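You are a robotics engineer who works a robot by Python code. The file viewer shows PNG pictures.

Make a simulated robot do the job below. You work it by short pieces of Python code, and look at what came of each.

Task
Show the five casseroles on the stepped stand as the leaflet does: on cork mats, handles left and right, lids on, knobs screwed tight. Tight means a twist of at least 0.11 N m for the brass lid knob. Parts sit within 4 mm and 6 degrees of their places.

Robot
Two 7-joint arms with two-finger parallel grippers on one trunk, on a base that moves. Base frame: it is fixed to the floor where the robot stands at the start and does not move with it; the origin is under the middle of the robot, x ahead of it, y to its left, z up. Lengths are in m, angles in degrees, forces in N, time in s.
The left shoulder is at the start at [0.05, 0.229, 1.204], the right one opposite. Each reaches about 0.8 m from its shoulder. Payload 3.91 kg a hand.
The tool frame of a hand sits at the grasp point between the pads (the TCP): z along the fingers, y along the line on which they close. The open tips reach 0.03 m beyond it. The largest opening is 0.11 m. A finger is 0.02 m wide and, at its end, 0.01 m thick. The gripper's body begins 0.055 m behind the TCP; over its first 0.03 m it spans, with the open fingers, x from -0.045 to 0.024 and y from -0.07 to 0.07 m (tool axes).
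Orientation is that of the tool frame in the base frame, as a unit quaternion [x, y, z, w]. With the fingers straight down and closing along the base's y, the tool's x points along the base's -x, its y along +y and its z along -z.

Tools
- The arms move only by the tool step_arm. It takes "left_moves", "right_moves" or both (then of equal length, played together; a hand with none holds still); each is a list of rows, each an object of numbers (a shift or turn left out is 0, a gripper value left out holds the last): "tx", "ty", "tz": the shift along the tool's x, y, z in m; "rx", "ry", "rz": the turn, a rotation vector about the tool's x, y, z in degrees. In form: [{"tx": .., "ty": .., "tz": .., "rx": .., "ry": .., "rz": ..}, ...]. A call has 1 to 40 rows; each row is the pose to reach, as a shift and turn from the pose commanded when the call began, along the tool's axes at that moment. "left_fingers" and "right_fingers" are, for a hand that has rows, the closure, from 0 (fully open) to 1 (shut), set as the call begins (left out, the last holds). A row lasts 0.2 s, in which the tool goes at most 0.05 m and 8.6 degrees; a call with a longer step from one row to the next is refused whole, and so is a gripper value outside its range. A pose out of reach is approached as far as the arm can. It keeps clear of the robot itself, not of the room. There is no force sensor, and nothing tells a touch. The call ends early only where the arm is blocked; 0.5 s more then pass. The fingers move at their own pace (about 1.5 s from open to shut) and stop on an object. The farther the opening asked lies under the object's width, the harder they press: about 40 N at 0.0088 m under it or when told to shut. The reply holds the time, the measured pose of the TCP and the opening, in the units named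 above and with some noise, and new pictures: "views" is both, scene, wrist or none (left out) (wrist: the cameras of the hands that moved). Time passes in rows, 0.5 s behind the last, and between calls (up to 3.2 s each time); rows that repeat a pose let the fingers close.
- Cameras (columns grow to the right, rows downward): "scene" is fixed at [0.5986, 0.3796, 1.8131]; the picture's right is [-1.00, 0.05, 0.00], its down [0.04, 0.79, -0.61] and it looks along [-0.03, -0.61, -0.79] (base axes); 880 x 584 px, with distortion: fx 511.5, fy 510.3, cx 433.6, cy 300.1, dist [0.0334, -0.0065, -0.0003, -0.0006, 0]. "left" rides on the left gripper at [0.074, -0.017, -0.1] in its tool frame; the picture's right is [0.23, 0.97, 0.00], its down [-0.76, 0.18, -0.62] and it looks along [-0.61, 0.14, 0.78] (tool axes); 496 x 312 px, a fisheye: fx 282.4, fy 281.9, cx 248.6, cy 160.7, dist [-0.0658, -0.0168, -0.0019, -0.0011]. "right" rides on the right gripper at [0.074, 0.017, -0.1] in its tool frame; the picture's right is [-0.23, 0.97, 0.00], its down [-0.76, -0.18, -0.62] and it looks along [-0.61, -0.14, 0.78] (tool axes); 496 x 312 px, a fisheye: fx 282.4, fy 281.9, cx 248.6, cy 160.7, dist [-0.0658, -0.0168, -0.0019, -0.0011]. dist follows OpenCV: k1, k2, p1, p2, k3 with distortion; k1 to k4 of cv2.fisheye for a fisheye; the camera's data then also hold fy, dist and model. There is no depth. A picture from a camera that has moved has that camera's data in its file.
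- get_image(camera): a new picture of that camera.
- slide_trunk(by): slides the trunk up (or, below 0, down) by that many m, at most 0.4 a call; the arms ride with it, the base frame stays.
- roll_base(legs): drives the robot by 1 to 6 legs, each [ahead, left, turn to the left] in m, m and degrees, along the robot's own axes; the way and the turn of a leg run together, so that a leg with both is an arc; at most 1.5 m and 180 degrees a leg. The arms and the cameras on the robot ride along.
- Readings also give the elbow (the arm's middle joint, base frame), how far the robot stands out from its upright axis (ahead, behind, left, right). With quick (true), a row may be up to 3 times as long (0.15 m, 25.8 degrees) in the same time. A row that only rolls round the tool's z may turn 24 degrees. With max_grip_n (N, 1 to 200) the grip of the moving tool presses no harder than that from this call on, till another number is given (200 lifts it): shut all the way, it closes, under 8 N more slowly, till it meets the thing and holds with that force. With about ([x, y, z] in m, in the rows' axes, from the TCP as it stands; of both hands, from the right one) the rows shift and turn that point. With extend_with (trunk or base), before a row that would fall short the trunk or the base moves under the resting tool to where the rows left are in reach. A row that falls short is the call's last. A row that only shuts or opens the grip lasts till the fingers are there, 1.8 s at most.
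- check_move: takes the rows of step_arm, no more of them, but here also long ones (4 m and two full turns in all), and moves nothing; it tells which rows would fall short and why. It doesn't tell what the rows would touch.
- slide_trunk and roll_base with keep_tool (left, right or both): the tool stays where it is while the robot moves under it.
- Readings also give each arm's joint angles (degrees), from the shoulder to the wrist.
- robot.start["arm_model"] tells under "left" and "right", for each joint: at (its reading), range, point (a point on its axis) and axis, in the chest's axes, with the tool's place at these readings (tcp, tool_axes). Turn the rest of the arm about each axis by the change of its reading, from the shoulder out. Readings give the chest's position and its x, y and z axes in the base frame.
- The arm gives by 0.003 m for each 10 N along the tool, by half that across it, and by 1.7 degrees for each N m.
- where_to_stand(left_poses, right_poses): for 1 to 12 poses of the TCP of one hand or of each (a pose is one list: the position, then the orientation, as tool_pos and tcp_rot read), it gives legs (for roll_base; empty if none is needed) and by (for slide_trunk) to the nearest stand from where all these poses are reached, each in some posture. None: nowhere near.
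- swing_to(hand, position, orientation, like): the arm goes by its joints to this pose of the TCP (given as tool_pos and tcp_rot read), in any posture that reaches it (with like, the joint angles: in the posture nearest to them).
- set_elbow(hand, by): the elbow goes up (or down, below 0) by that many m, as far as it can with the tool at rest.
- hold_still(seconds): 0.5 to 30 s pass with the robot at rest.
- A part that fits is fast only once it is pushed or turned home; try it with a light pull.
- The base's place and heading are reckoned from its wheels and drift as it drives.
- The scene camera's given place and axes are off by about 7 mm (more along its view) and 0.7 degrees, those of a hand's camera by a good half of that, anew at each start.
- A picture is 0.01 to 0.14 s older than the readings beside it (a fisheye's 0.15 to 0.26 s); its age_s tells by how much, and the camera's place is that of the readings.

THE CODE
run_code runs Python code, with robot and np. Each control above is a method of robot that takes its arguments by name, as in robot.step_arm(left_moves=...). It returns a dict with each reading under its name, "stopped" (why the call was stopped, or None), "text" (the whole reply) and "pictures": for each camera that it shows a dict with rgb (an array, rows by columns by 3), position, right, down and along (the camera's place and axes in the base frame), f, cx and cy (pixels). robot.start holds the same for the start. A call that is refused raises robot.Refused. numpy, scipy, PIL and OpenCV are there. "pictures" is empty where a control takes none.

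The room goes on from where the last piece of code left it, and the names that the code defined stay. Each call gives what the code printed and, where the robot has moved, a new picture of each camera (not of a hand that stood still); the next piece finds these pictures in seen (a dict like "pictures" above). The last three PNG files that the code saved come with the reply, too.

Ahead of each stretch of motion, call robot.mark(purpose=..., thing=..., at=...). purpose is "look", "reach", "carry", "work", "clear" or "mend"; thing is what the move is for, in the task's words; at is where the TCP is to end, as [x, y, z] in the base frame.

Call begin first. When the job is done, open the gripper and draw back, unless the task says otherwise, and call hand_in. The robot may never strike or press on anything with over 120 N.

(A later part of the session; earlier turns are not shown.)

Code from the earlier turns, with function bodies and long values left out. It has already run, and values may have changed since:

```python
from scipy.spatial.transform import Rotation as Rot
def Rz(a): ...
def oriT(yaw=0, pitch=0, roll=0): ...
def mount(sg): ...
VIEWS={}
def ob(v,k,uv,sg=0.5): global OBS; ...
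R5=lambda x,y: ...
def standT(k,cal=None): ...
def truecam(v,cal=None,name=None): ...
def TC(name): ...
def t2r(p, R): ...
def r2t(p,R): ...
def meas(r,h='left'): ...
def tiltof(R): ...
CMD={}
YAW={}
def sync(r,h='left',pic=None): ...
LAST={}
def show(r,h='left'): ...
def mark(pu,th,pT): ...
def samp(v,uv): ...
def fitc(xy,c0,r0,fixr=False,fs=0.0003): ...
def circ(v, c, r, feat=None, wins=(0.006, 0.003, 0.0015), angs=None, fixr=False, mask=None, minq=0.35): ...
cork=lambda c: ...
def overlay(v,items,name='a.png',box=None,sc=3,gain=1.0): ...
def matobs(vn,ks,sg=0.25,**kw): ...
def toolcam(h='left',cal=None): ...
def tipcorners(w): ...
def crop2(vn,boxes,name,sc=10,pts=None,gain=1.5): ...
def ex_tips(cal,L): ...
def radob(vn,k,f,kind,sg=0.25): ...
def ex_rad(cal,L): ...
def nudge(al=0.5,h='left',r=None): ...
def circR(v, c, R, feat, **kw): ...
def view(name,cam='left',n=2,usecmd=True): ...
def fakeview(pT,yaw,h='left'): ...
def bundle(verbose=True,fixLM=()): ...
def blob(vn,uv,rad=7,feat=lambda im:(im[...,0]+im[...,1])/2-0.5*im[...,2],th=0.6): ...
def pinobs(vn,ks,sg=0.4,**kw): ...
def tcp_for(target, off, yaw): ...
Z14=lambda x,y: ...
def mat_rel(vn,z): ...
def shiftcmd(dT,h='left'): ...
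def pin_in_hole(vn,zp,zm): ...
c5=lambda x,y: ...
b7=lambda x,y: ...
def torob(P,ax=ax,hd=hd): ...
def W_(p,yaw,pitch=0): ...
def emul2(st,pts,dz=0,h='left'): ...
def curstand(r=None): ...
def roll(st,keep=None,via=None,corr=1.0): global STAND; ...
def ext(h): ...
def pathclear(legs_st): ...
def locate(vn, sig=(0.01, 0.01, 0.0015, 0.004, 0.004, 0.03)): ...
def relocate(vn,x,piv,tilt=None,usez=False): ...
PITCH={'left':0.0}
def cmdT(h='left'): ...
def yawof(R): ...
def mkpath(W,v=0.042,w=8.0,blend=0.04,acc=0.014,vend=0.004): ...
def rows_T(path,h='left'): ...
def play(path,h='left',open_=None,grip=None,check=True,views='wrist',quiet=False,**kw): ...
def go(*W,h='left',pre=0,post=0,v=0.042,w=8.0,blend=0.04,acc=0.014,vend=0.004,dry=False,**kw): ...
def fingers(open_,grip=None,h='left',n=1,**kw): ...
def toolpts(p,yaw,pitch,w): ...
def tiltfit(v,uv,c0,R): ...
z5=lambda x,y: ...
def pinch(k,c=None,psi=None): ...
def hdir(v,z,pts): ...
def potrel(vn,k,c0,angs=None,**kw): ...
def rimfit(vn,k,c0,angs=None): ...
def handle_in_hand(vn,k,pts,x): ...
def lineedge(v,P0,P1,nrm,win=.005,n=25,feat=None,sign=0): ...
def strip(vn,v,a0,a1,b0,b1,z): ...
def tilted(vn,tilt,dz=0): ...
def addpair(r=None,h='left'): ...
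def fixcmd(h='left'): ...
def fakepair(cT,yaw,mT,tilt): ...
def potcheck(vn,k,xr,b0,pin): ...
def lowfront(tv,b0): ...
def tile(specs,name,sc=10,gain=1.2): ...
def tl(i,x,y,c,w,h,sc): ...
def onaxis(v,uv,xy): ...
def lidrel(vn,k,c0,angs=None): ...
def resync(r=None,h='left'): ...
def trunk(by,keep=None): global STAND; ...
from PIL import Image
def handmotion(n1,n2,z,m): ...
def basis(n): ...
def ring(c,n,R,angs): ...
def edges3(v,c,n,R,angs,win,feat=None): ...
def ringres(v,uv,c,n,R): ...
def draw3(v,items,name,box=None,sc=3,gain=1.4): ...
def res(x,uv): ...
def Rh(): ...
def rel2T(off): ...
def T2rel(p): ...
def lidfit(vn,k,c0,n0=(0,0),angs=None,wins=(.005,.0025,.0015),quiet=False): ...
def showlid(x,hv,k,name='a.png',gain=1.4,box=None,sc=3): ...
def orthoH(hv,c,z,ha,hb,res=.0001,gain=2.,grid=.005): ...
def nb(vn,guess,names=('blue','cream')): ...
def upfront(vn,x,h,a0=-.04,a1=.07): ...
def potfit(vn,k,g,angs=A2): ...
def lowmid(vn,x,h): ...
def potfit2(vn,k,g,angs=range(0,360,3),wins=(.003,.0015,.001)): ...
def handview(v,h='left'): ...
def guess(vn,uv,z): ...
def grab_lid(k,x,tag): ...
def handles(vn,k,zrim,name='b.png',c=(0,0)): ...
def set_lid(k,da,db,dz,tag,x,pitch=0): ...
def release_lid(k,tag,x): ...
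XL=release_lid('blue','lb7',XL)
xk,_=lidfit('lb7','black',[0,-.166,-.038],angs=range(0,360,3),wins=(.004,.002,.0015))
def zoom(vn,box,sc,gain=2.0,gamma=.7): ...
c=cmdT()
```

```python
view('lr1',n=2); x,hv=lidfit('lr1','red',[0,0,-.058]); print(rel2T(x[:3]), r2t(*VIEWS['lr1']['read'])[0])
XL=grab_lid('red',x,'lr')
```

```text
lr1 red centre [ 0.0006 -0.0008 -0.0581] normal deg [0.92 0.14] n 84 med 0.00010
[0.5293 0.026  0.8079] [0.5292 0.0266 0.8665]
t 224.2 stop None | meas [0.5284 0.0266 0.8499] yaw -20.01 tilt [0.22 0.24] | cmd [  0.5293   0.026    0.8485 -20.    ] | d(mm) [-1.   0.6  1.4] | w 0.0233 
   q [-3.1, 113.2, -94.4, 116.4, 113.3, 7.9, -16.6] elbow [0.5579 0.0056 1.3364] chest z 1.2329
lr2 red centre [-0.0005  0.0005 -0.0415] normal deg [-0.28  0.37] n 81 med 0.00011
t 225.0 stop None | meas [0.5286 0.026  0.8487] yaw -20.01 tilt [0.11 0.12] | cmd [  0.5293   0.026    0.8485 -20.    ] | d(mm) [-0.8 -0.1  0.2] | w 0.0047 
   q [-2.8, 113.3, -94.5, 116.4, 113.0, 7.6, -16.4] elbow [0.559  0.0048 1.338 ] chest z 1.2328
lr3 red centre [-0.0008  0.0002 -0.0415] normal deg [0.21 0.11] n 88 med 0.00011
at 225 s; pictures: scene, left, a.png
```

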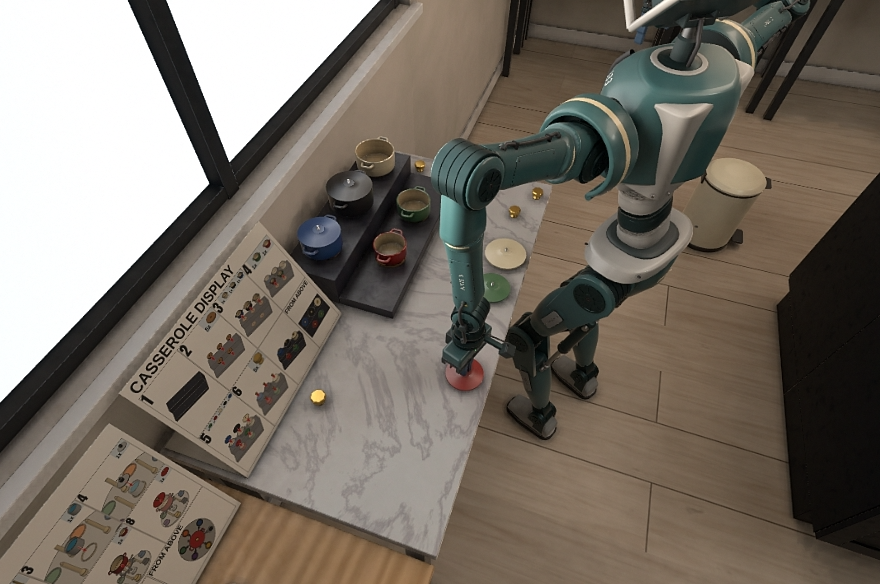

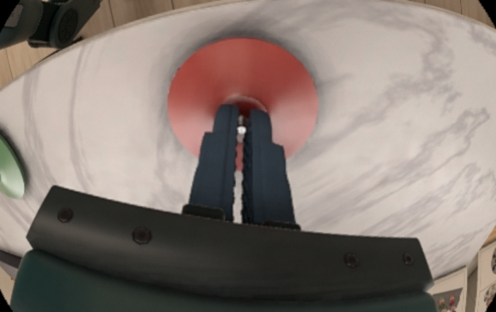

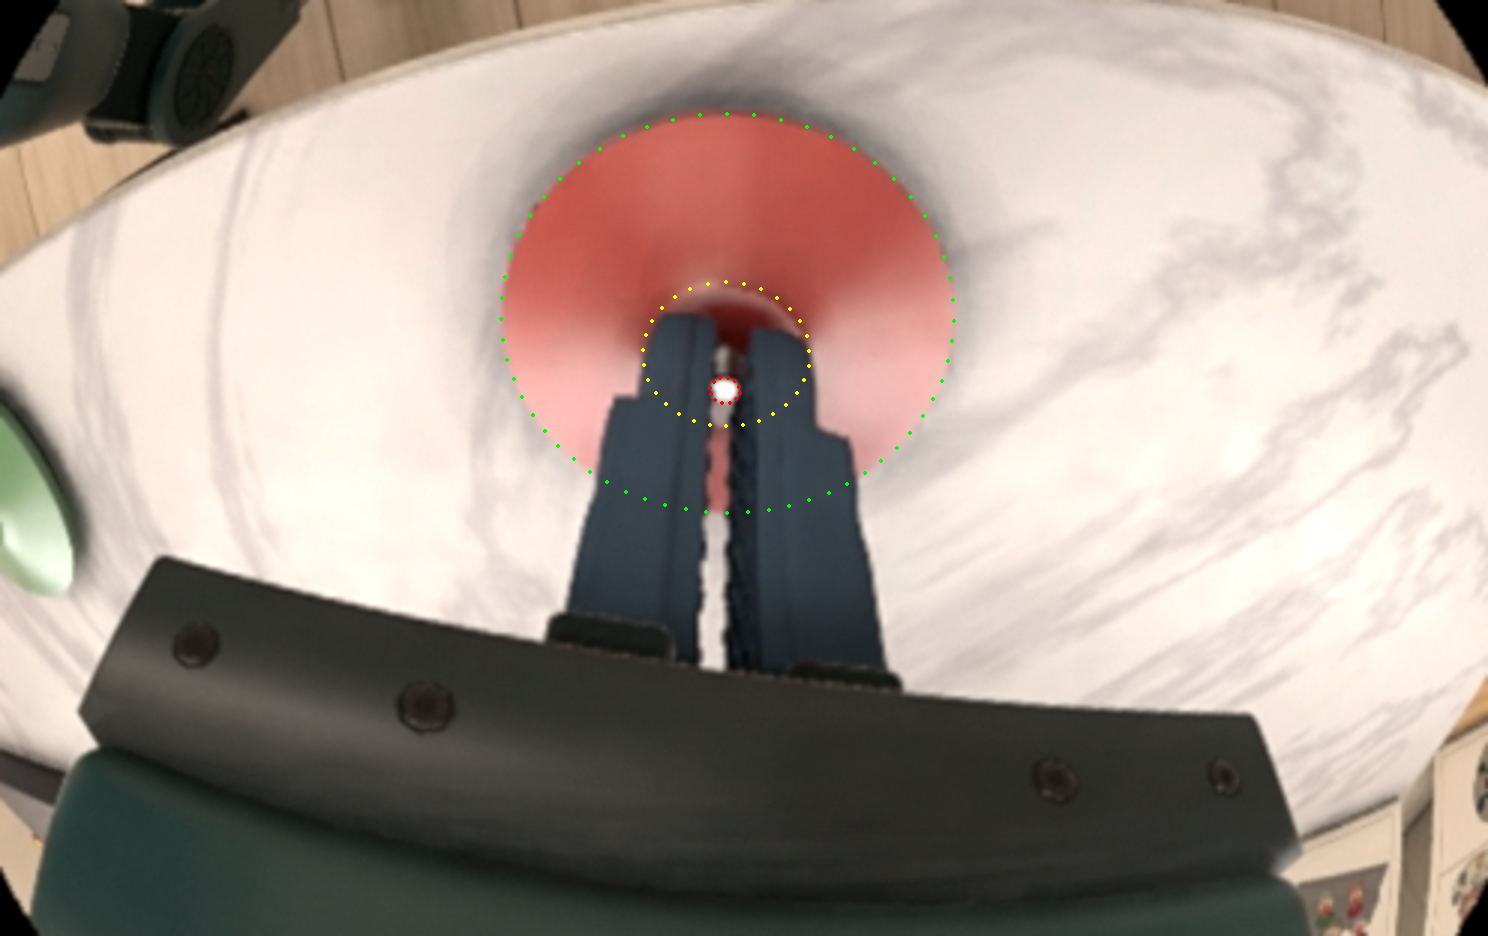

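```python
c=cmdT(); mark('carry','red lid',[.807,-.230,.9225])
go([c[0]+.002,c[1],.87,-20],[.66,-.085,.91,-10],[.74,-.17,.952,-3],[.807,-.2302,.952,0],[.807,-.2302,.937,0],post=0,v=.026,acc=.006,vend=.003,blend=.03)
```

```text
t 229.5 stop None | meas [ 0.8068 -0.2287  0.9381] yaw -0.15 tilt [ 0.07 -0.34] | cmd [ 0.807  -0.2302  0.937   0.    ] | d(mm) [-0.2  1.5  1.1] | w 0.0047 
   q [-43.2, 131.9, -4.6, 104.3, 121.4, -34.3, 41.7] elbow [ 0.6669 -0.122   1.3682] chest z 1.2342
at 229 s; pictures: scene, left
```

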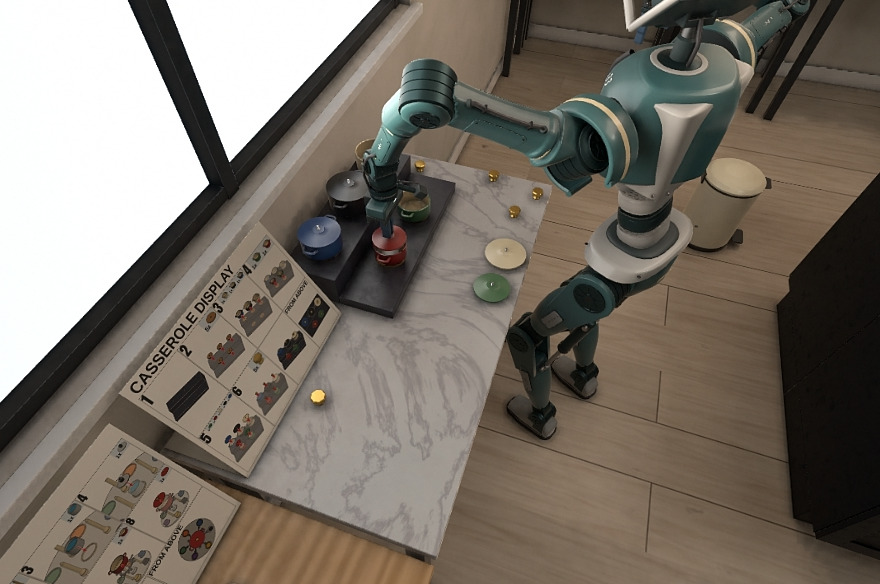

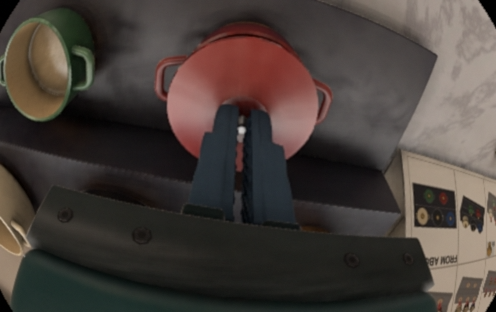

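```python
view('lr5',n=4); XL,hv=lidfit('lr5','red',XL[:3],XL[3:]); showlid(XL,hv,'red',gain=1.8)
xg=potfit2('lr5','green',[-.002,-.17,-.059],wins=(.006,.003,.0015)); print(r2t(*VIEWS['lr5']['read'])[0])
handles('lr5','red',xg[2]-.0035)
```

```text
lr5 red centre [-0.0013  0.0001 -0.0414] normal deg [-2.28  0.12] n 75 med 0.00012
lr5 green [-0.0009 -0.1686 -0.0633] [-0.02 -0.38] 121
[ 0.8087 -0.2303  0.9384]
at 229 s; pictures: a.png, b.png
```

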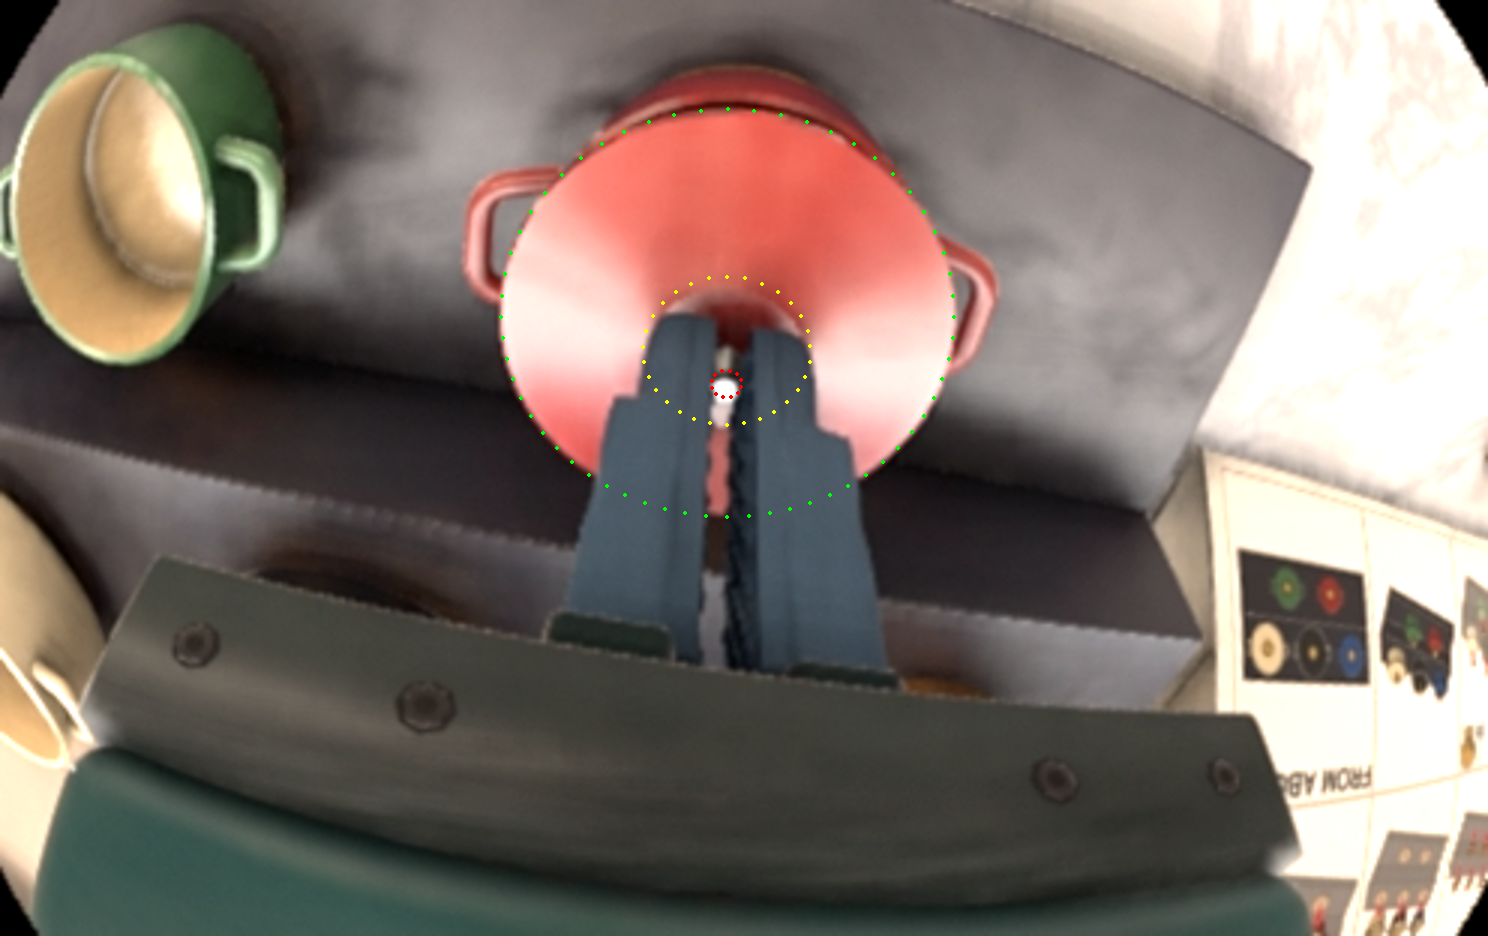

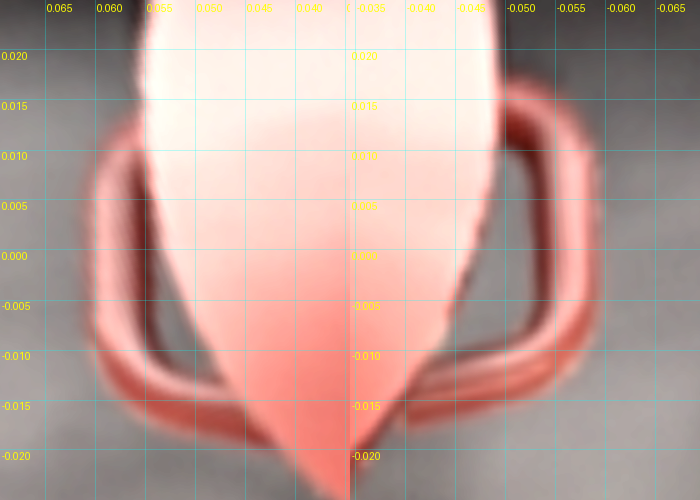

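```python
XL=set_lid('red',-.0011,-.0003,-.0175,'lr6',np.array([-.0009,.0001,-.0414,-.01,0]))
xg=potfit2('lr6','green',[0,-.1685,-.046],wins=(.004,.002,.0015))
handles('lr6','red',XL[2]-.0065)
```

```text
t 230.9 stop None | meas [ 0.8043 -0.2311  0.9232] yaw -0.38 tilt [-0.63  0.22] | cmd [ 0.8059 -0.2305  0.9195  0.    ] | d(mm) [-1.6 -0.6  3.7] | w 0.0047 
   q [-46.8, 132.3, -3.1, 103.5, 120.8, -33.3, 42.7] elbow [ 0.6706 -0.1277  1.3616] chest z 1.2331
lr6 red centre [-0.0009  0.0002 -0.0412] normal deg [0.95 0.17] n 88 med 0.00006
lr6 green [ 0.0032 -0.1676 -0.0467] [-0.48  0.24] 95
at 231 s; pictures: scene, left, a.png, b.png
```

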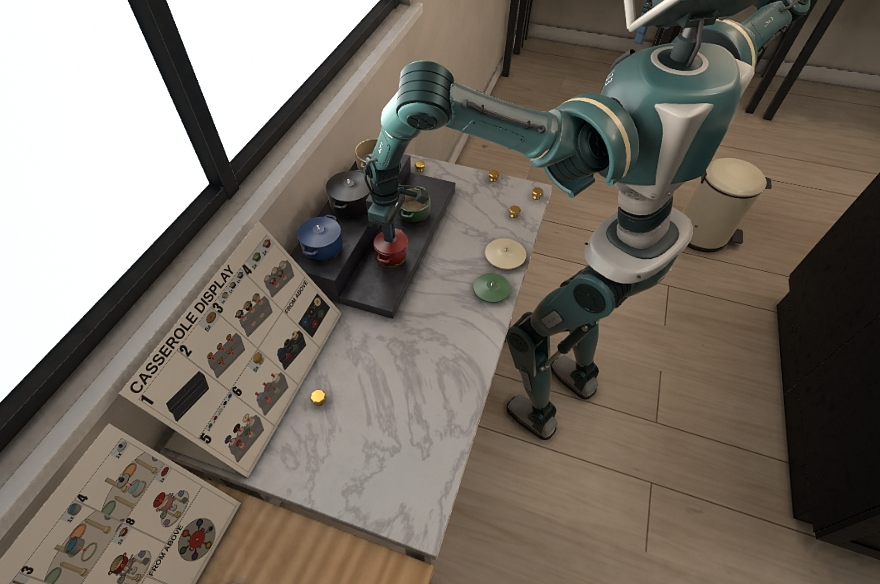

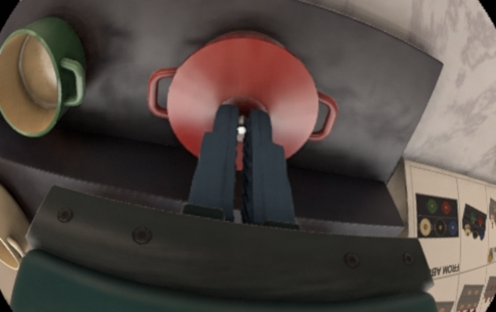

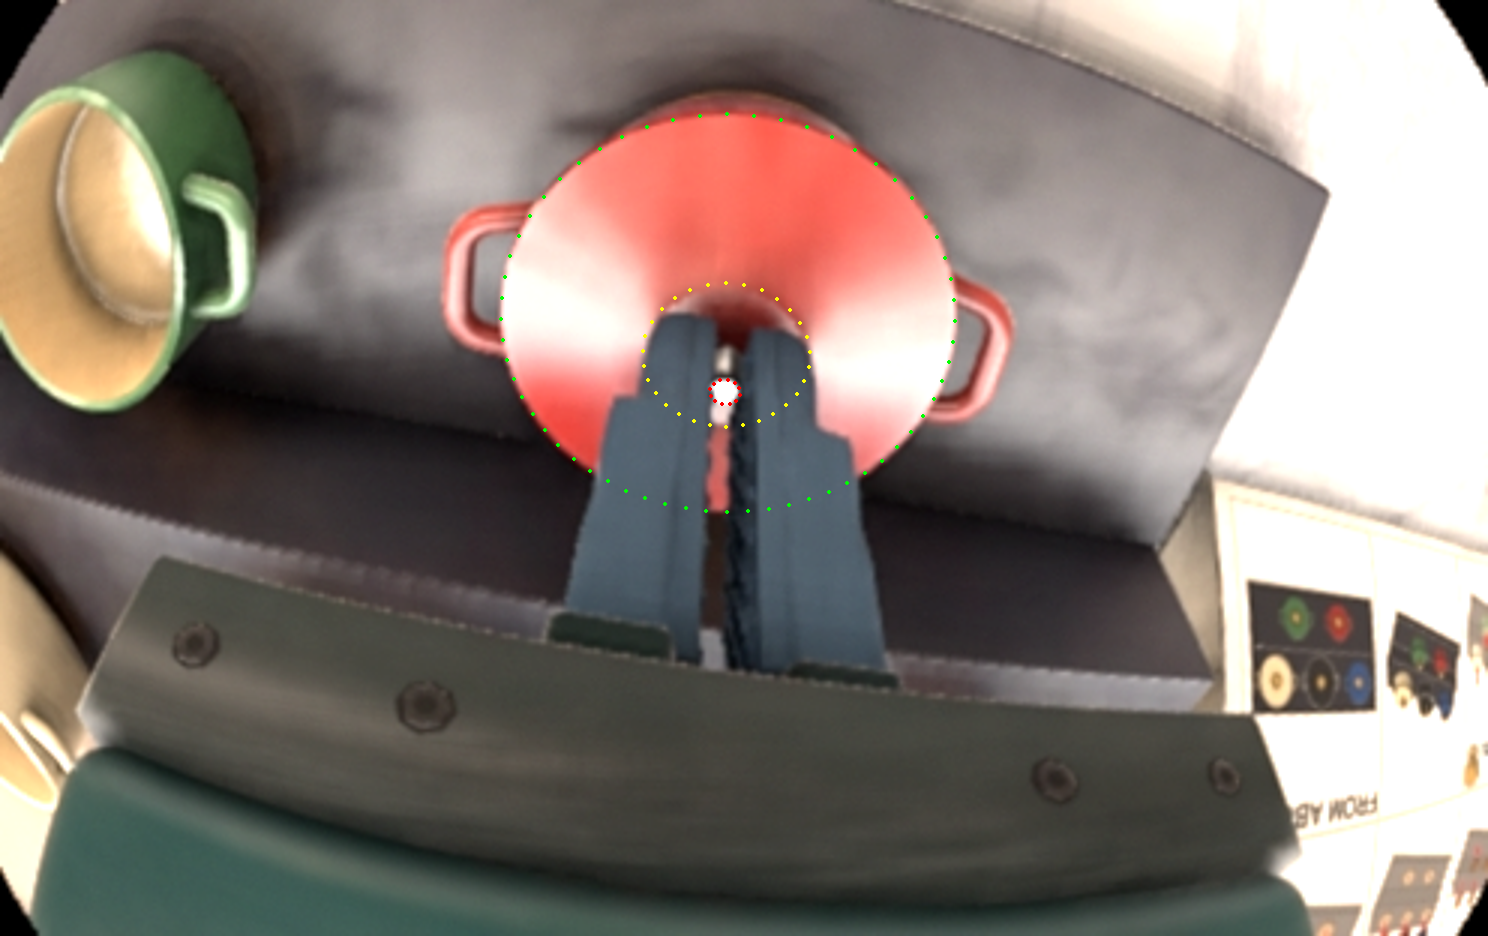

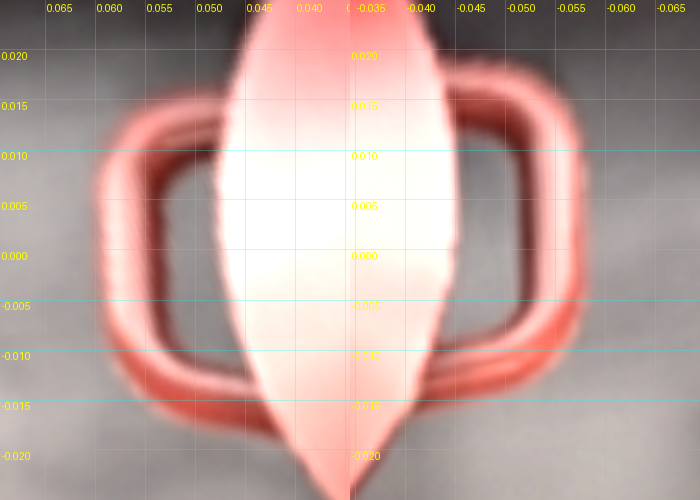

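```python
c=cmdT(); mark('mend','red lid',[c[0]+.002,c[1],c[2]])
play(np.array([np.r_[c,0]+[da,0,dz,0,0] for da,dz in ((0,.0035),(.001,.0045),(.0018,.004),(.0018,.002),(.0018,.0002),(.0018,.0002))]))
```

```text
t 232.6 stop None | meas [ 0.8069 -0.2291  0.9205] yaw -0.27 tilt [0.11 0.02] | cmd [ 0.8077 -0.2305  0.9197  0.    ] | d(mm) [-0.8  1.4  0.8] | w 0.0047 
   q [-47.3, 132.2, -3.2, 103.4, 120.1, -32.1, 43.1] elbow [ 0.6731 -0.1282  1.3594] chest z 1.2334
at 233 s; pictures: scene, left
```

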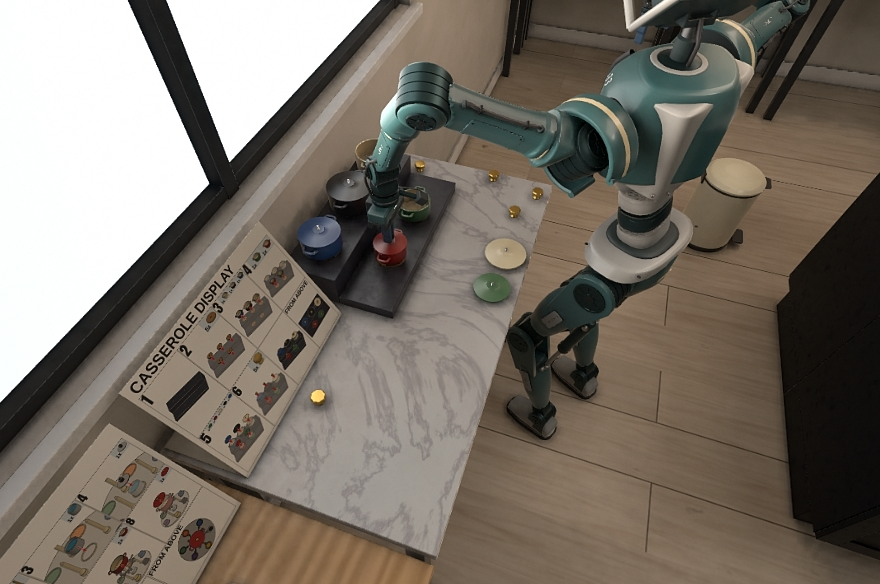

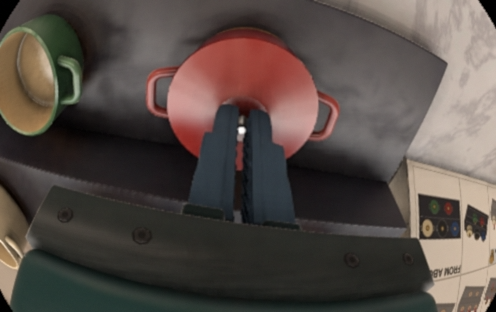

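```python
view('lr7',n=4); XL,hv=lidfit('lr7','red',XL[:3],XL[3:]); showlid(XL,hv,'red',gain=1.8)
xg=potfit2('lr7','green',[0,-.168,-.045],wins=(.004,.002,.0015)); print(r2t(*VIEWS['lr7']['read'])[0], tiltof(r2t(*VIEWS['lr7']['read'])[1]))
handles('lr7','red',XL[2]-.0065)
```

```text
lr7 red centre [-0.0009  0.0002 -0.0412] normal deg [0.86 0.17] n 87 med 0.00006
lr7 green [ 0.0004 -0.1682 -0.0439] [ 0.1  -0.02] 92
[ 0.8067 -0.2307  0.9217] [ 0.1425 -0.0058]
at 233 s; pictures: a.png, b.png
```

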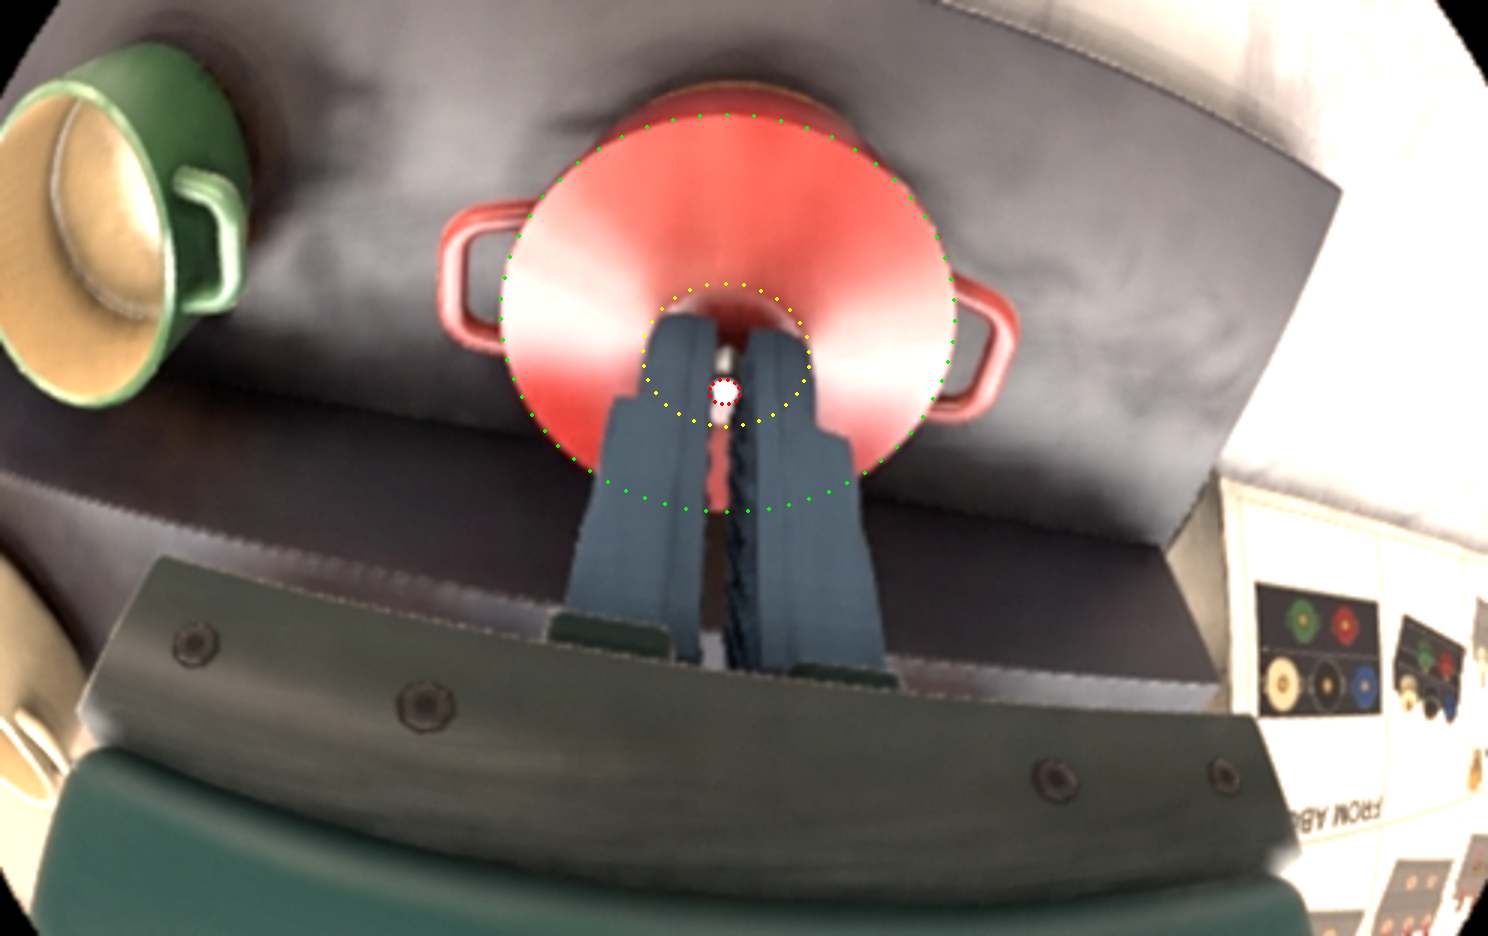

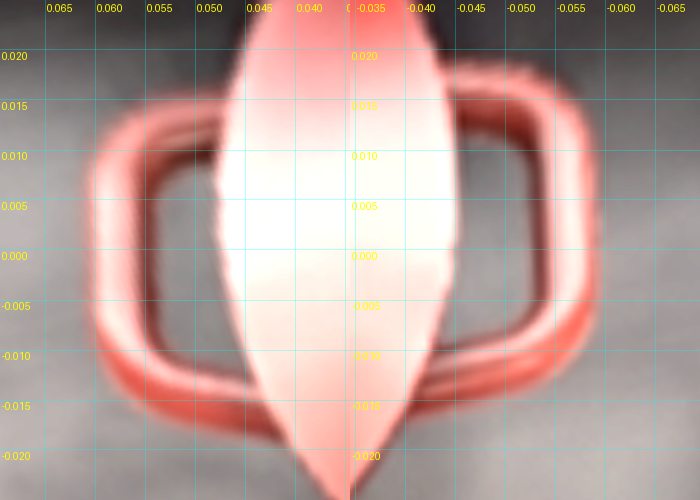

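```python
c=cmdT(); mark('clear','red lid',[c[0],c[1],c[2]+.03])
play(np.array([np.r_[c,0]+[0,0,z,0,0] for z in (.0015,.003,.005)]),open_=.024,quiet=True)
def dry(*W):
    path=np.array([np.r_[w,0][:5] if len(w)==4 else w for w in W],float); q=robot.check_move(left_moves=rows_T(path)); print(len(W),q['text'])
out=[[c[0],c[1],.96,0],[.70,-.233,.94,-12],[.62,-.234,.885,-22],[.536,-.234,.863,-30],[.536,-.234,.849,-30]]
dry(*out)
dry(*out,[.54,-.234,.863,-30],[.62,-.27,.89,-22],[.72,-.34,.955,-10],[.806,-.399,.955,0],[.806,-.399,.94,0],[.806,-.399,.923,0])
out=[[c[0],c[1],.96,0],[.70,-.29,.94,-15],[.62,-.33,.885,-30],[.531,-.358,.863,-40],[.531,-.358,.849,-40]]
dry(*out)
dry(*out,[.535,-.358,.863,-40],[.62,-.39,.89,-30],[.72,-.43,.97,-20],[.84,-.46,1.02,-8],[.947,-.48,1.02,0],[.947,-.48,.99,0])
```

```text
5 left hand would fall short: row 4 (row 4: joint 4 at its end (1 is at the shoulder); short by 0.026 m and 2.0 degrees; another posture of the arm reaches the last pose; with extend_with the robot looks for a place from which the rows are in reach)
11 left hand would fall short: row 4, 6 (row 4: joint 4 at its end (1 is at the shoulder); short by 0.026 m and 2.0 degrees; another posture of the arm reaches the last pose; with extend_with the robot looks for a place from which the rows are in reach)
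5 left hand would fall short: row 4, 5 (row 4: joint 1, 2 at its end (1 is at the shoulder); short by 0.066 m and 7.0 degrees; another posture of the arm reaches the last pose; with extend_with the robot looks for a place from which the rows are in reach)
11 left hand would fall short: row 4, 5, 6, 7, 10, 11 (row 4: joint 1, 2 at its end (1 is at the shoulder); short by 0.066 m and 7.0 degrees; another posture of the arm reaches the last pose; with extend_with the robot looks for a place from which the rows are in reach)
at 234 s; pictures: scene, left
```

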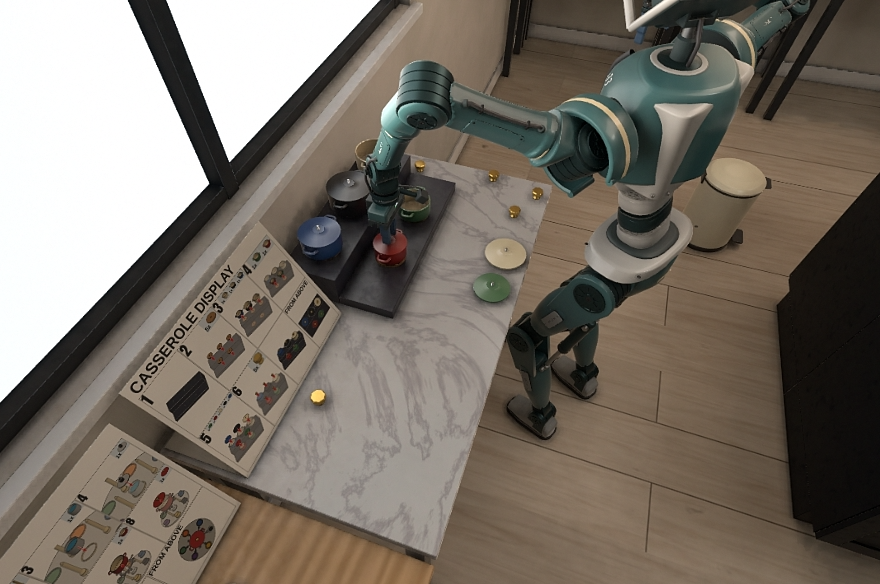

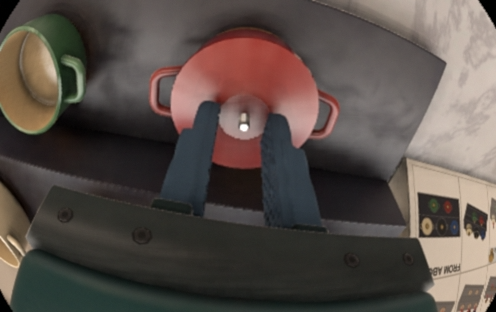

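```python
AM=robot.start['arm_model']['left']; QAT=np.array(AM['at']); QR=np.array(AM['range']); QP=np.array(AM['point']); QA=np.array(AM['axis']); QA/=np.linalg.norm(QA,axis=1)[:,None]
def fk(q):
    R=np.eye(3); t=np.zeros(3); pts=[]; axs=[]
    for i in range(7):
        pts.append(R@QP[i]+t); axs.append(R@QA[i]); Ri=Rot.from_rotvec(QA[i]*np.radians(q[i]-QAT[i])).as_matrix(); t=t+R@(QP[i]-Ri@QP[i]); R=R@Ri
    return R@np.array(AM['tcp'])+t,R@np.array(AM['tool_axes']).T,np.array(pts),np.array(axs)
def chest(dz=0,st=None):
    r=LAST['r']; p,R=r2t(np.array(r['chest position']),np.array(r['chest axes']).T)
    if st is not None: p=np.r_[st[:2],p[2]]; R=Rz(np.radians(st[2]))
    return p+[0,0,dz],R
def ik(w,q0,ch,it=60):
    pc,Rc=ch; p=Rc.T@(np.array(w[:3])-pc); R=Rc.T@oriT(w[3],w[4] if len(w)>4 else 0); q=np.array(q0,float)
    for i in range(it):
        pp,RR,pts,axs=fk(q); e=np.r_[p-pp,.3*Rot.from_matrix(R@RR.T).as_rotvec()]
        if np.linalg.norm(e)<1e-4: return q
        J=np.vstack([np.cross(axs,pp-pts).T,.3*axs.T]); dq=J.T@np.linalg.solve(J@J.T+1e-4*np.eye(6),e); dq*=min(1,.4/np.abs(dq).max()); q=np.clip(q+np.degrees(dq),QR[:,0],QR[:,1])
    return None
def sols(w,ch,n=60,seed=0):
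    rg=np.random.default_rng(seed); out=[]
    for i in range(n):
        q=ik(w,rg.uniform(QR[:,0],QR[:,1]),ch)
        if q is not None: out.append(q)
    return out
def elb(q,ch): return ch[0]+ch[1]@fk(q)[2][3]
ch=chest(); q=np.array(LAST['r']['left_joint angles']); print(ch[0],ch[0]+ch[1]@fk(q)[0],cmdT(),elb(q,ch))
for nm,w in (('green lid',[.536,-.234,.849,-30]),('green hover',[.536,-.234,.865,-30]),('cream lid',[.531,-.358,.849,-40]),('cream hover',[.531,-.358,.865,-40]),('green pot',[.806,-.399,.925,0]),('cream pot',[.947,-.48,.99,0])):
    S=[q for q in sols(w,ch,80) if q[4]>-30]; S.sort(key=lambda q:q[0]); print(nm,len(S))
    for q in S[::max(1,len(S)//6)]: print('   ',np.round(q),np.round(elb(q,ch),2))
```

```text
[ 0.2618 -0.4271  1.2334] [ 0.8051 -0.2321  0.9248] [ 0.8077 -0.2305  0.9247  0.    ] [ 0.67   -0.127   1.3622]
green lid 17
    [-52.  46.   5. 143.  31. -84.  32.] [0.39 0.02 1.09]
    [-49.  79. -11. 143.  33. -66.  61.] [0.53 0.03 1.18]
    [-43.  83. -18. 143.  33. -63.  65.] [0.55 0.03 1.19]
    [ -41.   -2.   20.  143.   12. -104.  -15.] [ 0.25 -0.16  0.99]
    [ -31.  -22.   31.  143.   -0. -106.  -39.] [ 0.25 -0.28  0.97]
    [ 15.  88. -78. 143.  31. -60.  71.] [0.57 0.01 1.2 ]
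    [  66.   87. -130.  143.   31.  -59.   74.] [0.58 0.01 1.21]
    [  82.   86. -147.  143.   31.  -58.   75.] [0.59 0.01 1.21]
    [151.  94. 147. 143.  32. -62.  68.] [0.56 0.02 1.2 ]
green hover 0
cream lid 20
    [-31. -23.  -0. 139. 159. 105. 151.] [ 0.24 -0.29  0.98]
    [-31. -23.  -0. 139. 159. 105. 151.] [ 0.24 -0.29  0.98]
    [-31. -16.  -3. 139. 164. 108. 159.] [ 0.26 -0.26  0.97]
    [ -25.   17.  -18.  139.    8. -110.   14.] [ 0.36 -0.12  0.95]
    [ 13.  55. -63. 139.  34. -91.  61.] [ 0.58 -0.06  1.05]
    [  88.   40. -145.  139.   41.  -59.  103.] [ 0.72 -0.2   1.21]
    [  90.   38. -147.  139.   40.  -57.  105.] [ 0.72 -0.21  1.22]
cream hover 19
    [-30. -23.  -1. 142. 158. 109. 151.] [ 0.25 -0.3   0.98]
    [-30. -23.  -1. 142. 158. 109. 151.] [ 0.25 -0.3   0.98]
    [ -30.  -16.   -4.  142.  -17. -111.  -22.] [ 0.26 -0.27  0.97]
    [ -23.   19.  -19.  142.   10. -113.   18.] [ 0.38 -0.12  0.95]
    [ 12.  55. -60. 142.  36. -95.  61.] [ 0.58 -0.06  1.05]
    [  91.   41. -145.  142.   43.  -59.  102.] [ 0.72 -0.19  1.22]
    [  93.   39. -147.  142.   43.  -57.  105.] [ 0.72 -0.21  1.23]
green pot 10
    [-63. 147.  23.  97. 117. -40.  65.] [ 0.71 -0.22  1.34]
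    [ 35. -21.  32.  97. 142. 115. 172.] [ 0.53 -0.43  1.  ]
    [  37.   42.  -36.   97.   54. -104.   61.] [ 0.65 -0.15  1.05]
    [  83.   54. -102.   97.   83.  -73.   73.] [ 0.7  -0.13  1.2 ]
    [  94.   52. -117.   97.   89.  -66.   73.] [ 0.71 -0.14  1.24]
    [ 107.   46. -136.   97.   99.  -55.   72.] [ 0.71 -0.17  1.28]
    [ 108.   44. -139.   97.  101.  -53.   72.] [ 0.71 -0.17  1.29]
    [111. -23. 144.  97.  69.  45. 153.] [ 0.6  -0.48  1.32]
    [ 112.   41. -145.   97.  105.  -49.   70.] [ 0.71 -0.19  1.31]
    [113. -21. 147.  97.  66.  43. 155.] [ 0.61 -0.47  1.33]
cream pot 16
    [  63.    3.    7.   43.   -5. -107.   22.] [ 0.68 -0.37  1.11]
    [  64.   10.  -11.   43.   15. -106.   29.] [ 0.69 -0.34  1.12]
    [  64.   -0.   16.   43.  -15. -106.   18.] [ 0.67 -0.39  1.12]
    [  64.   -1.   17.   43.  164.  106. -163.] [ 0.67 -0.39  1.12]
    [  64.   -1.   17.   43.  164.  106. -163.] [ 0.67 -0.39  1.12]
    [  90.   26. -105.   43.  101.  -80.   45.] [ 0.72 -0.28  1.23]
    [  96.   24. -122.   43.  116.  -74.   43.] [ 0.72 -0.29  1.25]
    [ 100.   21. -137.   43.  130.  -70.   40.] [ 0.72 -0.31  1.27]
at 234 s; pictures: none, as the robot has not moved
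```

```python
def track(q,W,ch,n=10):
    for a,b in zip(W[:-1],W[1:]):
        for t in np.linspace(0,1,n)[1:]:
            q=ik(np.array(a)*(1-t)+np.array(b)*t,q,ch)
            if q is None: return None
    return q
def swingsim(q0,q1,ch):
    for t in np.linspace(0,1,9):
        q=q0*(1-t)+q1*t; p,R,pts,_=fk(q); p=ch[0]+ch[1]@p; R=ch[1]@R; print('  tip',np.round(p+R[:,2]*.034,3),'cam',np.round(p+R@[.074,-.017,-.1],2),'tilt %.0f'%np.degrees(np.arccos(-R[2,2])),'elbow',np.round(elb(q,ch),2))
c=cmdT(); W0=[.72,-.20,.965,-5]
q0=track(q,[c,[c[0],c[1],.965,0],W0],ch) if False else track(np.array(LAST['r']['left_joint angles']),[c,[c[0],c[1],.965,0],W0],ch); print(np.round(q0))
for like in ([35,70,-85,130,45,-70,70],[15,65,-55,130,40,-85,60],[55,72,-105,130,48,-62,75]):
    q1=ik([.62,-.234,.89,-10],like,ch); print(np.round(q1)); swingsim(q0,q1,ch)
```

```text
[-25. 135. -24. 125. 112. -26.  45.]
[ 37.  93. -79. 138.  58. -61.  72.]
code159:9: RuntimeWarning: invalid value encountered in arccos
  q=q0*(1-t)+q1*t; p,R,pts,_=fk(q); p=ch[0]+ch[1]@p; R=ch[1]@R; print('  tip',np.round(p+R[:,2]*.034,3),'cam',np.round(p+R@[.074,-.017,-.1],2),'tilt %.0f'%np.degrees(np.arccos(-R[2,2])),'elbow',np.round(elb(q,ch),2))
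  tip [ 0.72  -0.2    0.931] cam [ 0.64 -0.21  1.07] tilt nan elbow [ 0.62 -0.1   1.42]
  tip [ 0.703 -0.174  0.929] cam [ 0.63 -0.19  1.06] tilt 1 elbow [ 0.6  -0.07  1.41]
  tip [ 0.683 -0.159  0.921] cam [ 0.61 -0.18  1.06] tilt 2 elbow [ 0.58 -0.04  1.39]
  tip [ 0.663 -0.154  0.909] cam [ 0.6  -0.17  1.05] tilt 4 elbow [ 0.56 -0.02  1.37]
  tip [ 0.646 -0.157  0.895] cam [ 0.58 -0.18  1.03] tilt 4 elbow [0.55 0.   1.35]
  tip [ 0.632 -0.169  0.881] cam [ 0.57 -0.19  1.02] tilt 5 elbow [0.55 0.02 1.32]
  tip [ 0.623 -0.187  0.869] cam [ 0.56 -0.2   1.01] tilt 4 elbow [0.55 0.02 1.29]
  tip [ 0.619 -0.209  0.861] cam [ 0.55 -0.22  1.  ] tilt 3 elbow [0.56 0.02 1.26]
  tip [ 0.62  -0.234  0.856] cam [ 0.54 -0.24  0.99] tilt nan elbow [0.57 0.02 1.23]
[  3.  94. -46. 138.  58. -59.  74.]
  tip [ 0.72  -0.2    0.931] cam [ 0.64 -0.21  1.07] tilt nan elbow [ 0.62 -0.1   1.42]
  tip [ 0.699 -0.188  0.922] cam [ 0.63 -0.2   1.06] tilt 2 elbow [ 0.61 -0.08  1.41]
  tip [ 0.68  -0.181  0.912] cam [ 0.61 -0.19  1.05] tilt 4 elbow [ 0.6  -0.05  1.39]
  tip [ 0.663 -0.179  0.901] cam [ 0.6  -0.19  1.04] tilt 5 elbow [ 0.59 -0.03  1.37]
  tip [ 0.648 -0.181  0.89 ] cam [ 0.59 -0.19  1.03] tilt 6 elbow [ 0.59 -0.02  1.35]
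  tip [ 0.636 -0.188  0.879] cam [ 0.57 -0.2   1.02] tilt 5 elbow [ 0.58 -0.    1.32]
  tip [ 0.627 -0.199  0.87 ] cam [ 0.56 -0.21  1.01] tilt 4 elbow [0.58 0.01 1.3 ]
  tip [ 0.622 -0.215  0.862] cam [ 0.55 -0.22  1.  ] tilt 3 elbow [0.58 0.01 1.27]
  tip [ 0.62  -0.234  0.856] cam [ 0.54 -0.24  0.99] tilt nan elbow [0.58 0.02 1.24]
[  60.   93. -102.  138.   58.  -62.   72.]
  tip [ 0.72  -0.2    0.931] cam [ 0.64 -0.21  1.07] tilt nan elbow [ 0.62 -0.1   1.42]
  tip [ 0.705 -0.165  0.933] cam [ 0.63 -0.18  1.07] tilt 1 elbow [ 0.59 -0.07  1.41]
  tip [ 0.683 -0.144  0.926] cam [ 0.61 -0.17  1.06] tilt 2 elbow [ 0.56 -0.03  1.4 ]
  tip [ 0.661 -0.139  0.912] cam [ 0.59 -0.16  1.05] tilt 3 elbow [ 0.54 -0.    1.37]
  tip [ 0.641 -0.146  0.895] cam [ 0.58 -0.17  1.03] tilt 4 elbow [0.53 0.02 1.34]
  tip [ 0.626 -0.163  0.879] cam [ 0.56 -0.18  1.02] tilt 5 elbow [0.53 0.03 1.31]
  tip [ 0.617 -0.186  0.866] cam [ 0.55 -0.2   1.01] tilt 5 elbow [0.53 0.03 1.28]
  tip [ 0.615 -0.21   0.858] cam [ 0.55 -0.22  1.  ] tilt 3 elbow [0.55 0.03 1.25]
  tip [ 0.62  -0.234  0.856] cam [ 0.54 -0.24  0.99] tilt nan elbow [0.57 0.02 1.23]
at 234 s; pictures: none, as the robot has not moved
```

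```python
c=cmdT()
q0=track(np.array(LAST['r']['left_joint angles']),[c,[c[0]-.005,c[1],.965,0]],ch); print(np.round(q0))
WG=[.583,-.234,.868,0]
for like in ([65,88,-115,140,45,-60,85],[75,88,-125,140,45,-60,85]):
    q1=ik(WG,like,ch); print(np.round(q1,1)); swingsim(q0,q1,ch)
for z in (.85,.853,.856,.86):
    for a in (.536,.545,.555):
        q=ik([a,-.234,z,0],q1,ch); print(z,a,None if q is None else round(q[3],1),end=' | ')
    print()
```

```text
[-37. 132.  -7. 107. 122. -38.  42.]
[  64.2   91.1 -115.6  140.7   46.2  -59.9   90.4]
  tip [ 0.803 -0.23   0.931] cam [ 0.73 -0.25  1.07] tilt nan elbow [ 0.65 -0.11  1.39]
  tip [ 0.779 -0.158  0.935] cam [ 0.71 -0.19  1.07] tilt 4 elbow [ 0.62 -0.07  1.39]
  tip [ 0.74  -0.112  0.925] cam [ 0.68 -0.16  1.06] tilt 7 elbow [ 0.59 -0.04  1.38]
  tip [ 0.698 -0.093  0.905] cam [ 0.64 -0.14  1.04] tilt 8 elbow [ 0.56 -0.01  1.36]
  tip [ 0.659 -0.099  0.879] cam [ 0.61 -0.15  1.01] tilt 8 elbow [0.54 0.01 1.33]
  tip [ 0.627 -0.123  0.856] cam [ 0.57 -0.17  0.99] tilt 8 elbow [0.54 0.03 1.3 ]
  tip [ 0.604 -0.158  0.84 ] cam [ 0.55 -0.2   0.98] tilt 7 elbow [0.54 0.03 1.27]
  tip [ 0.59  -0.197  0.832] cam [ 0.53 -0.23  0.97] tilt 4 elbow [0.55 0.03 1.24]
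  tip [ 0.583 -0.234  0.834] cam [ 0.51 -0.25  0.97] tilt nan elbow [0.57 0.02 1.22]
[  74.3   91.2 -125.6  140.7   46.2  -60.1   90.2]
  tip [ 0.803 -0.23   0.931] cam [ 0.73 -0.25  1.07] tilt nan elbow [ 0.65 -0.11  1.39]
  tip [ 0.779 -0.153  0.938] cam [ 0.71 -0.19  1.07] tilt 5 elbow [ 0.61 -0.07  1.39]
  tip [ 0.74  -0.104  0.928] cam [ 0.67 -0.15  1.06] tilt 7 elbow [ 0.58 -0.03  1.38]
  tip [ 0.695 -0.086  0.906] cam [ 0.64 -0.14  1.04] tilt 8 elbow [ 0.55 -0.    1.36]
  tip [ 0.654 -0.095  0.878] cam [ 0.6  -0.15  1.01] tilt 8 elbow [0.54 0.02 1.33]
  tip [ 0.622 -0.123  0.854] cam [ 0.57 -0.17  0.99] tilt 8 elbow [0.53 0.03 1.29]
  tip [ 0.6   -0.16   0.838] cam [ 0.55 -0.2   0.98] tilt 7 elbow [0.54 0.04 1.26]
  tip [ 0.587 -0.2    0.831] cam [ 0.53 -0.23  0.97] tilt 4 elbow [0.55 0.03 1.24]
  tip [ 0.583 -0.234  0.834] cam [ 0.51 -0.25  0.97] tilt nan elbow [0.57 0.02 1.22]
0.85 0.536 143.6 | 0.85 0.545 142.6 | 0.85 0.555 141.5 | 
0.853 0.536 None | 0.853 0.545 143.1 | 0.853 0.555 142.0 | 
0.856 0.536 None | 0.856 0.545 143.6 | 0.856 0.555 142.5 | 
0.86 0.536 None | 0.86 0.545 None | 0.86 0.555 143.1 |
at 234 s; pictures: none, as the robot has not moved
```

```python
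def swing(w,like):
    p,R=t2r(np.array(w[:3],float),oriT(w[3],0))
    r=robot.swing_to(hand='left',position=[float(x) for x in p],orientation=[float(x) for x in Rot.from_matrix(R).as_quat()],like=[float(x) for x in like]); LAST['r']=r
    CMD['left']=(p,R); YAW['left']=w[3]; PITCH['left']=0; show(r)
    if r['stopped']: raise RuntimeError(r['stopped'])
    return r
c=cmdT(); mark('reach','green lid',[.536,-.234,.85])
go([c[0]-.005,c[1],.968,0],post=0,vend=.02,quiet=True,views='none')
WG=[.598,-.234,.877,0]; q1=ik(WG,[68,88,-118,140,45,-60,85],ch); print(np.round(q1,1))
r=swing(WG,q1)
```

```text
[  69.5   92.2 -116.6  139.8   51.1  -61.1   86.4]
t 238.4 stop None | meas [ 0.5975 -0.2333  0.877 ] yaw 0.09 tilt [0.22 0.05] | cmd [ 0.598 -0.234  0.877  0.   ] | d(mm) [-0.5  0.7  0. ] | w 0.0237 
   q [56.9, 92.1, -104.1, 140.1, 50.8, -60.9, 87.2] elbow [0.5699 0.0203 1.2241] chest z 1.232
at 238 s; pictures: scene, left
```

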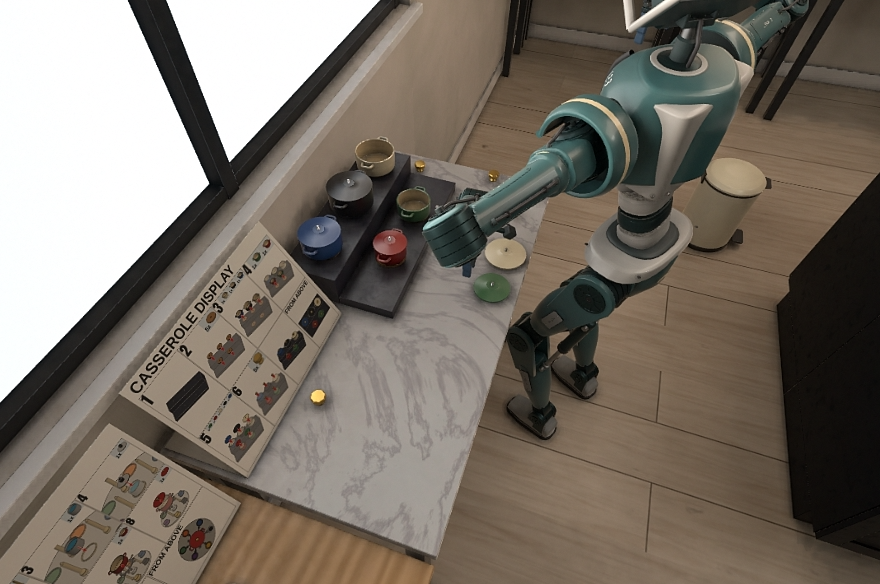

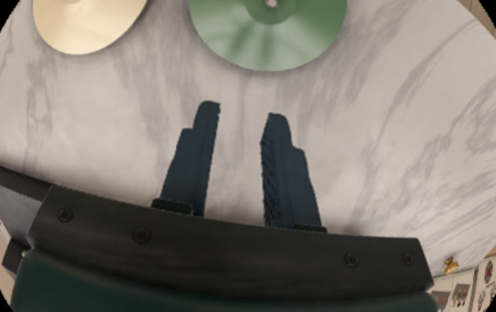

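```python
view('lg1',n=2); print(r2t(*VIEWS['lg1']['read'])[0],tiltof(r2t(*VIEWS['lg1']['read'])[1]))
c0=T2rel([.5356,-.2345,.8079]); hv=handview(VIEWS['lg1'])
x,hv=lidfit('lg1','green',c0,angs=list(range(0,115,3))+list(range(245,360,3))); showlid(x,hv,'green',gain=1.2); G=rel2T(x[:3]); print(G)
```

```text
[ 0.5995 -0.2356  0.8766] [ 0.3366 -0.012 ]
lg1 green centre [-0.0637  0.002  -0.0687] normal deg [0.89 0.3 ] n 65 med 0.00006
[ 0.5343 -0.232   0.8083]
at 238 s; pictures: a.png
```

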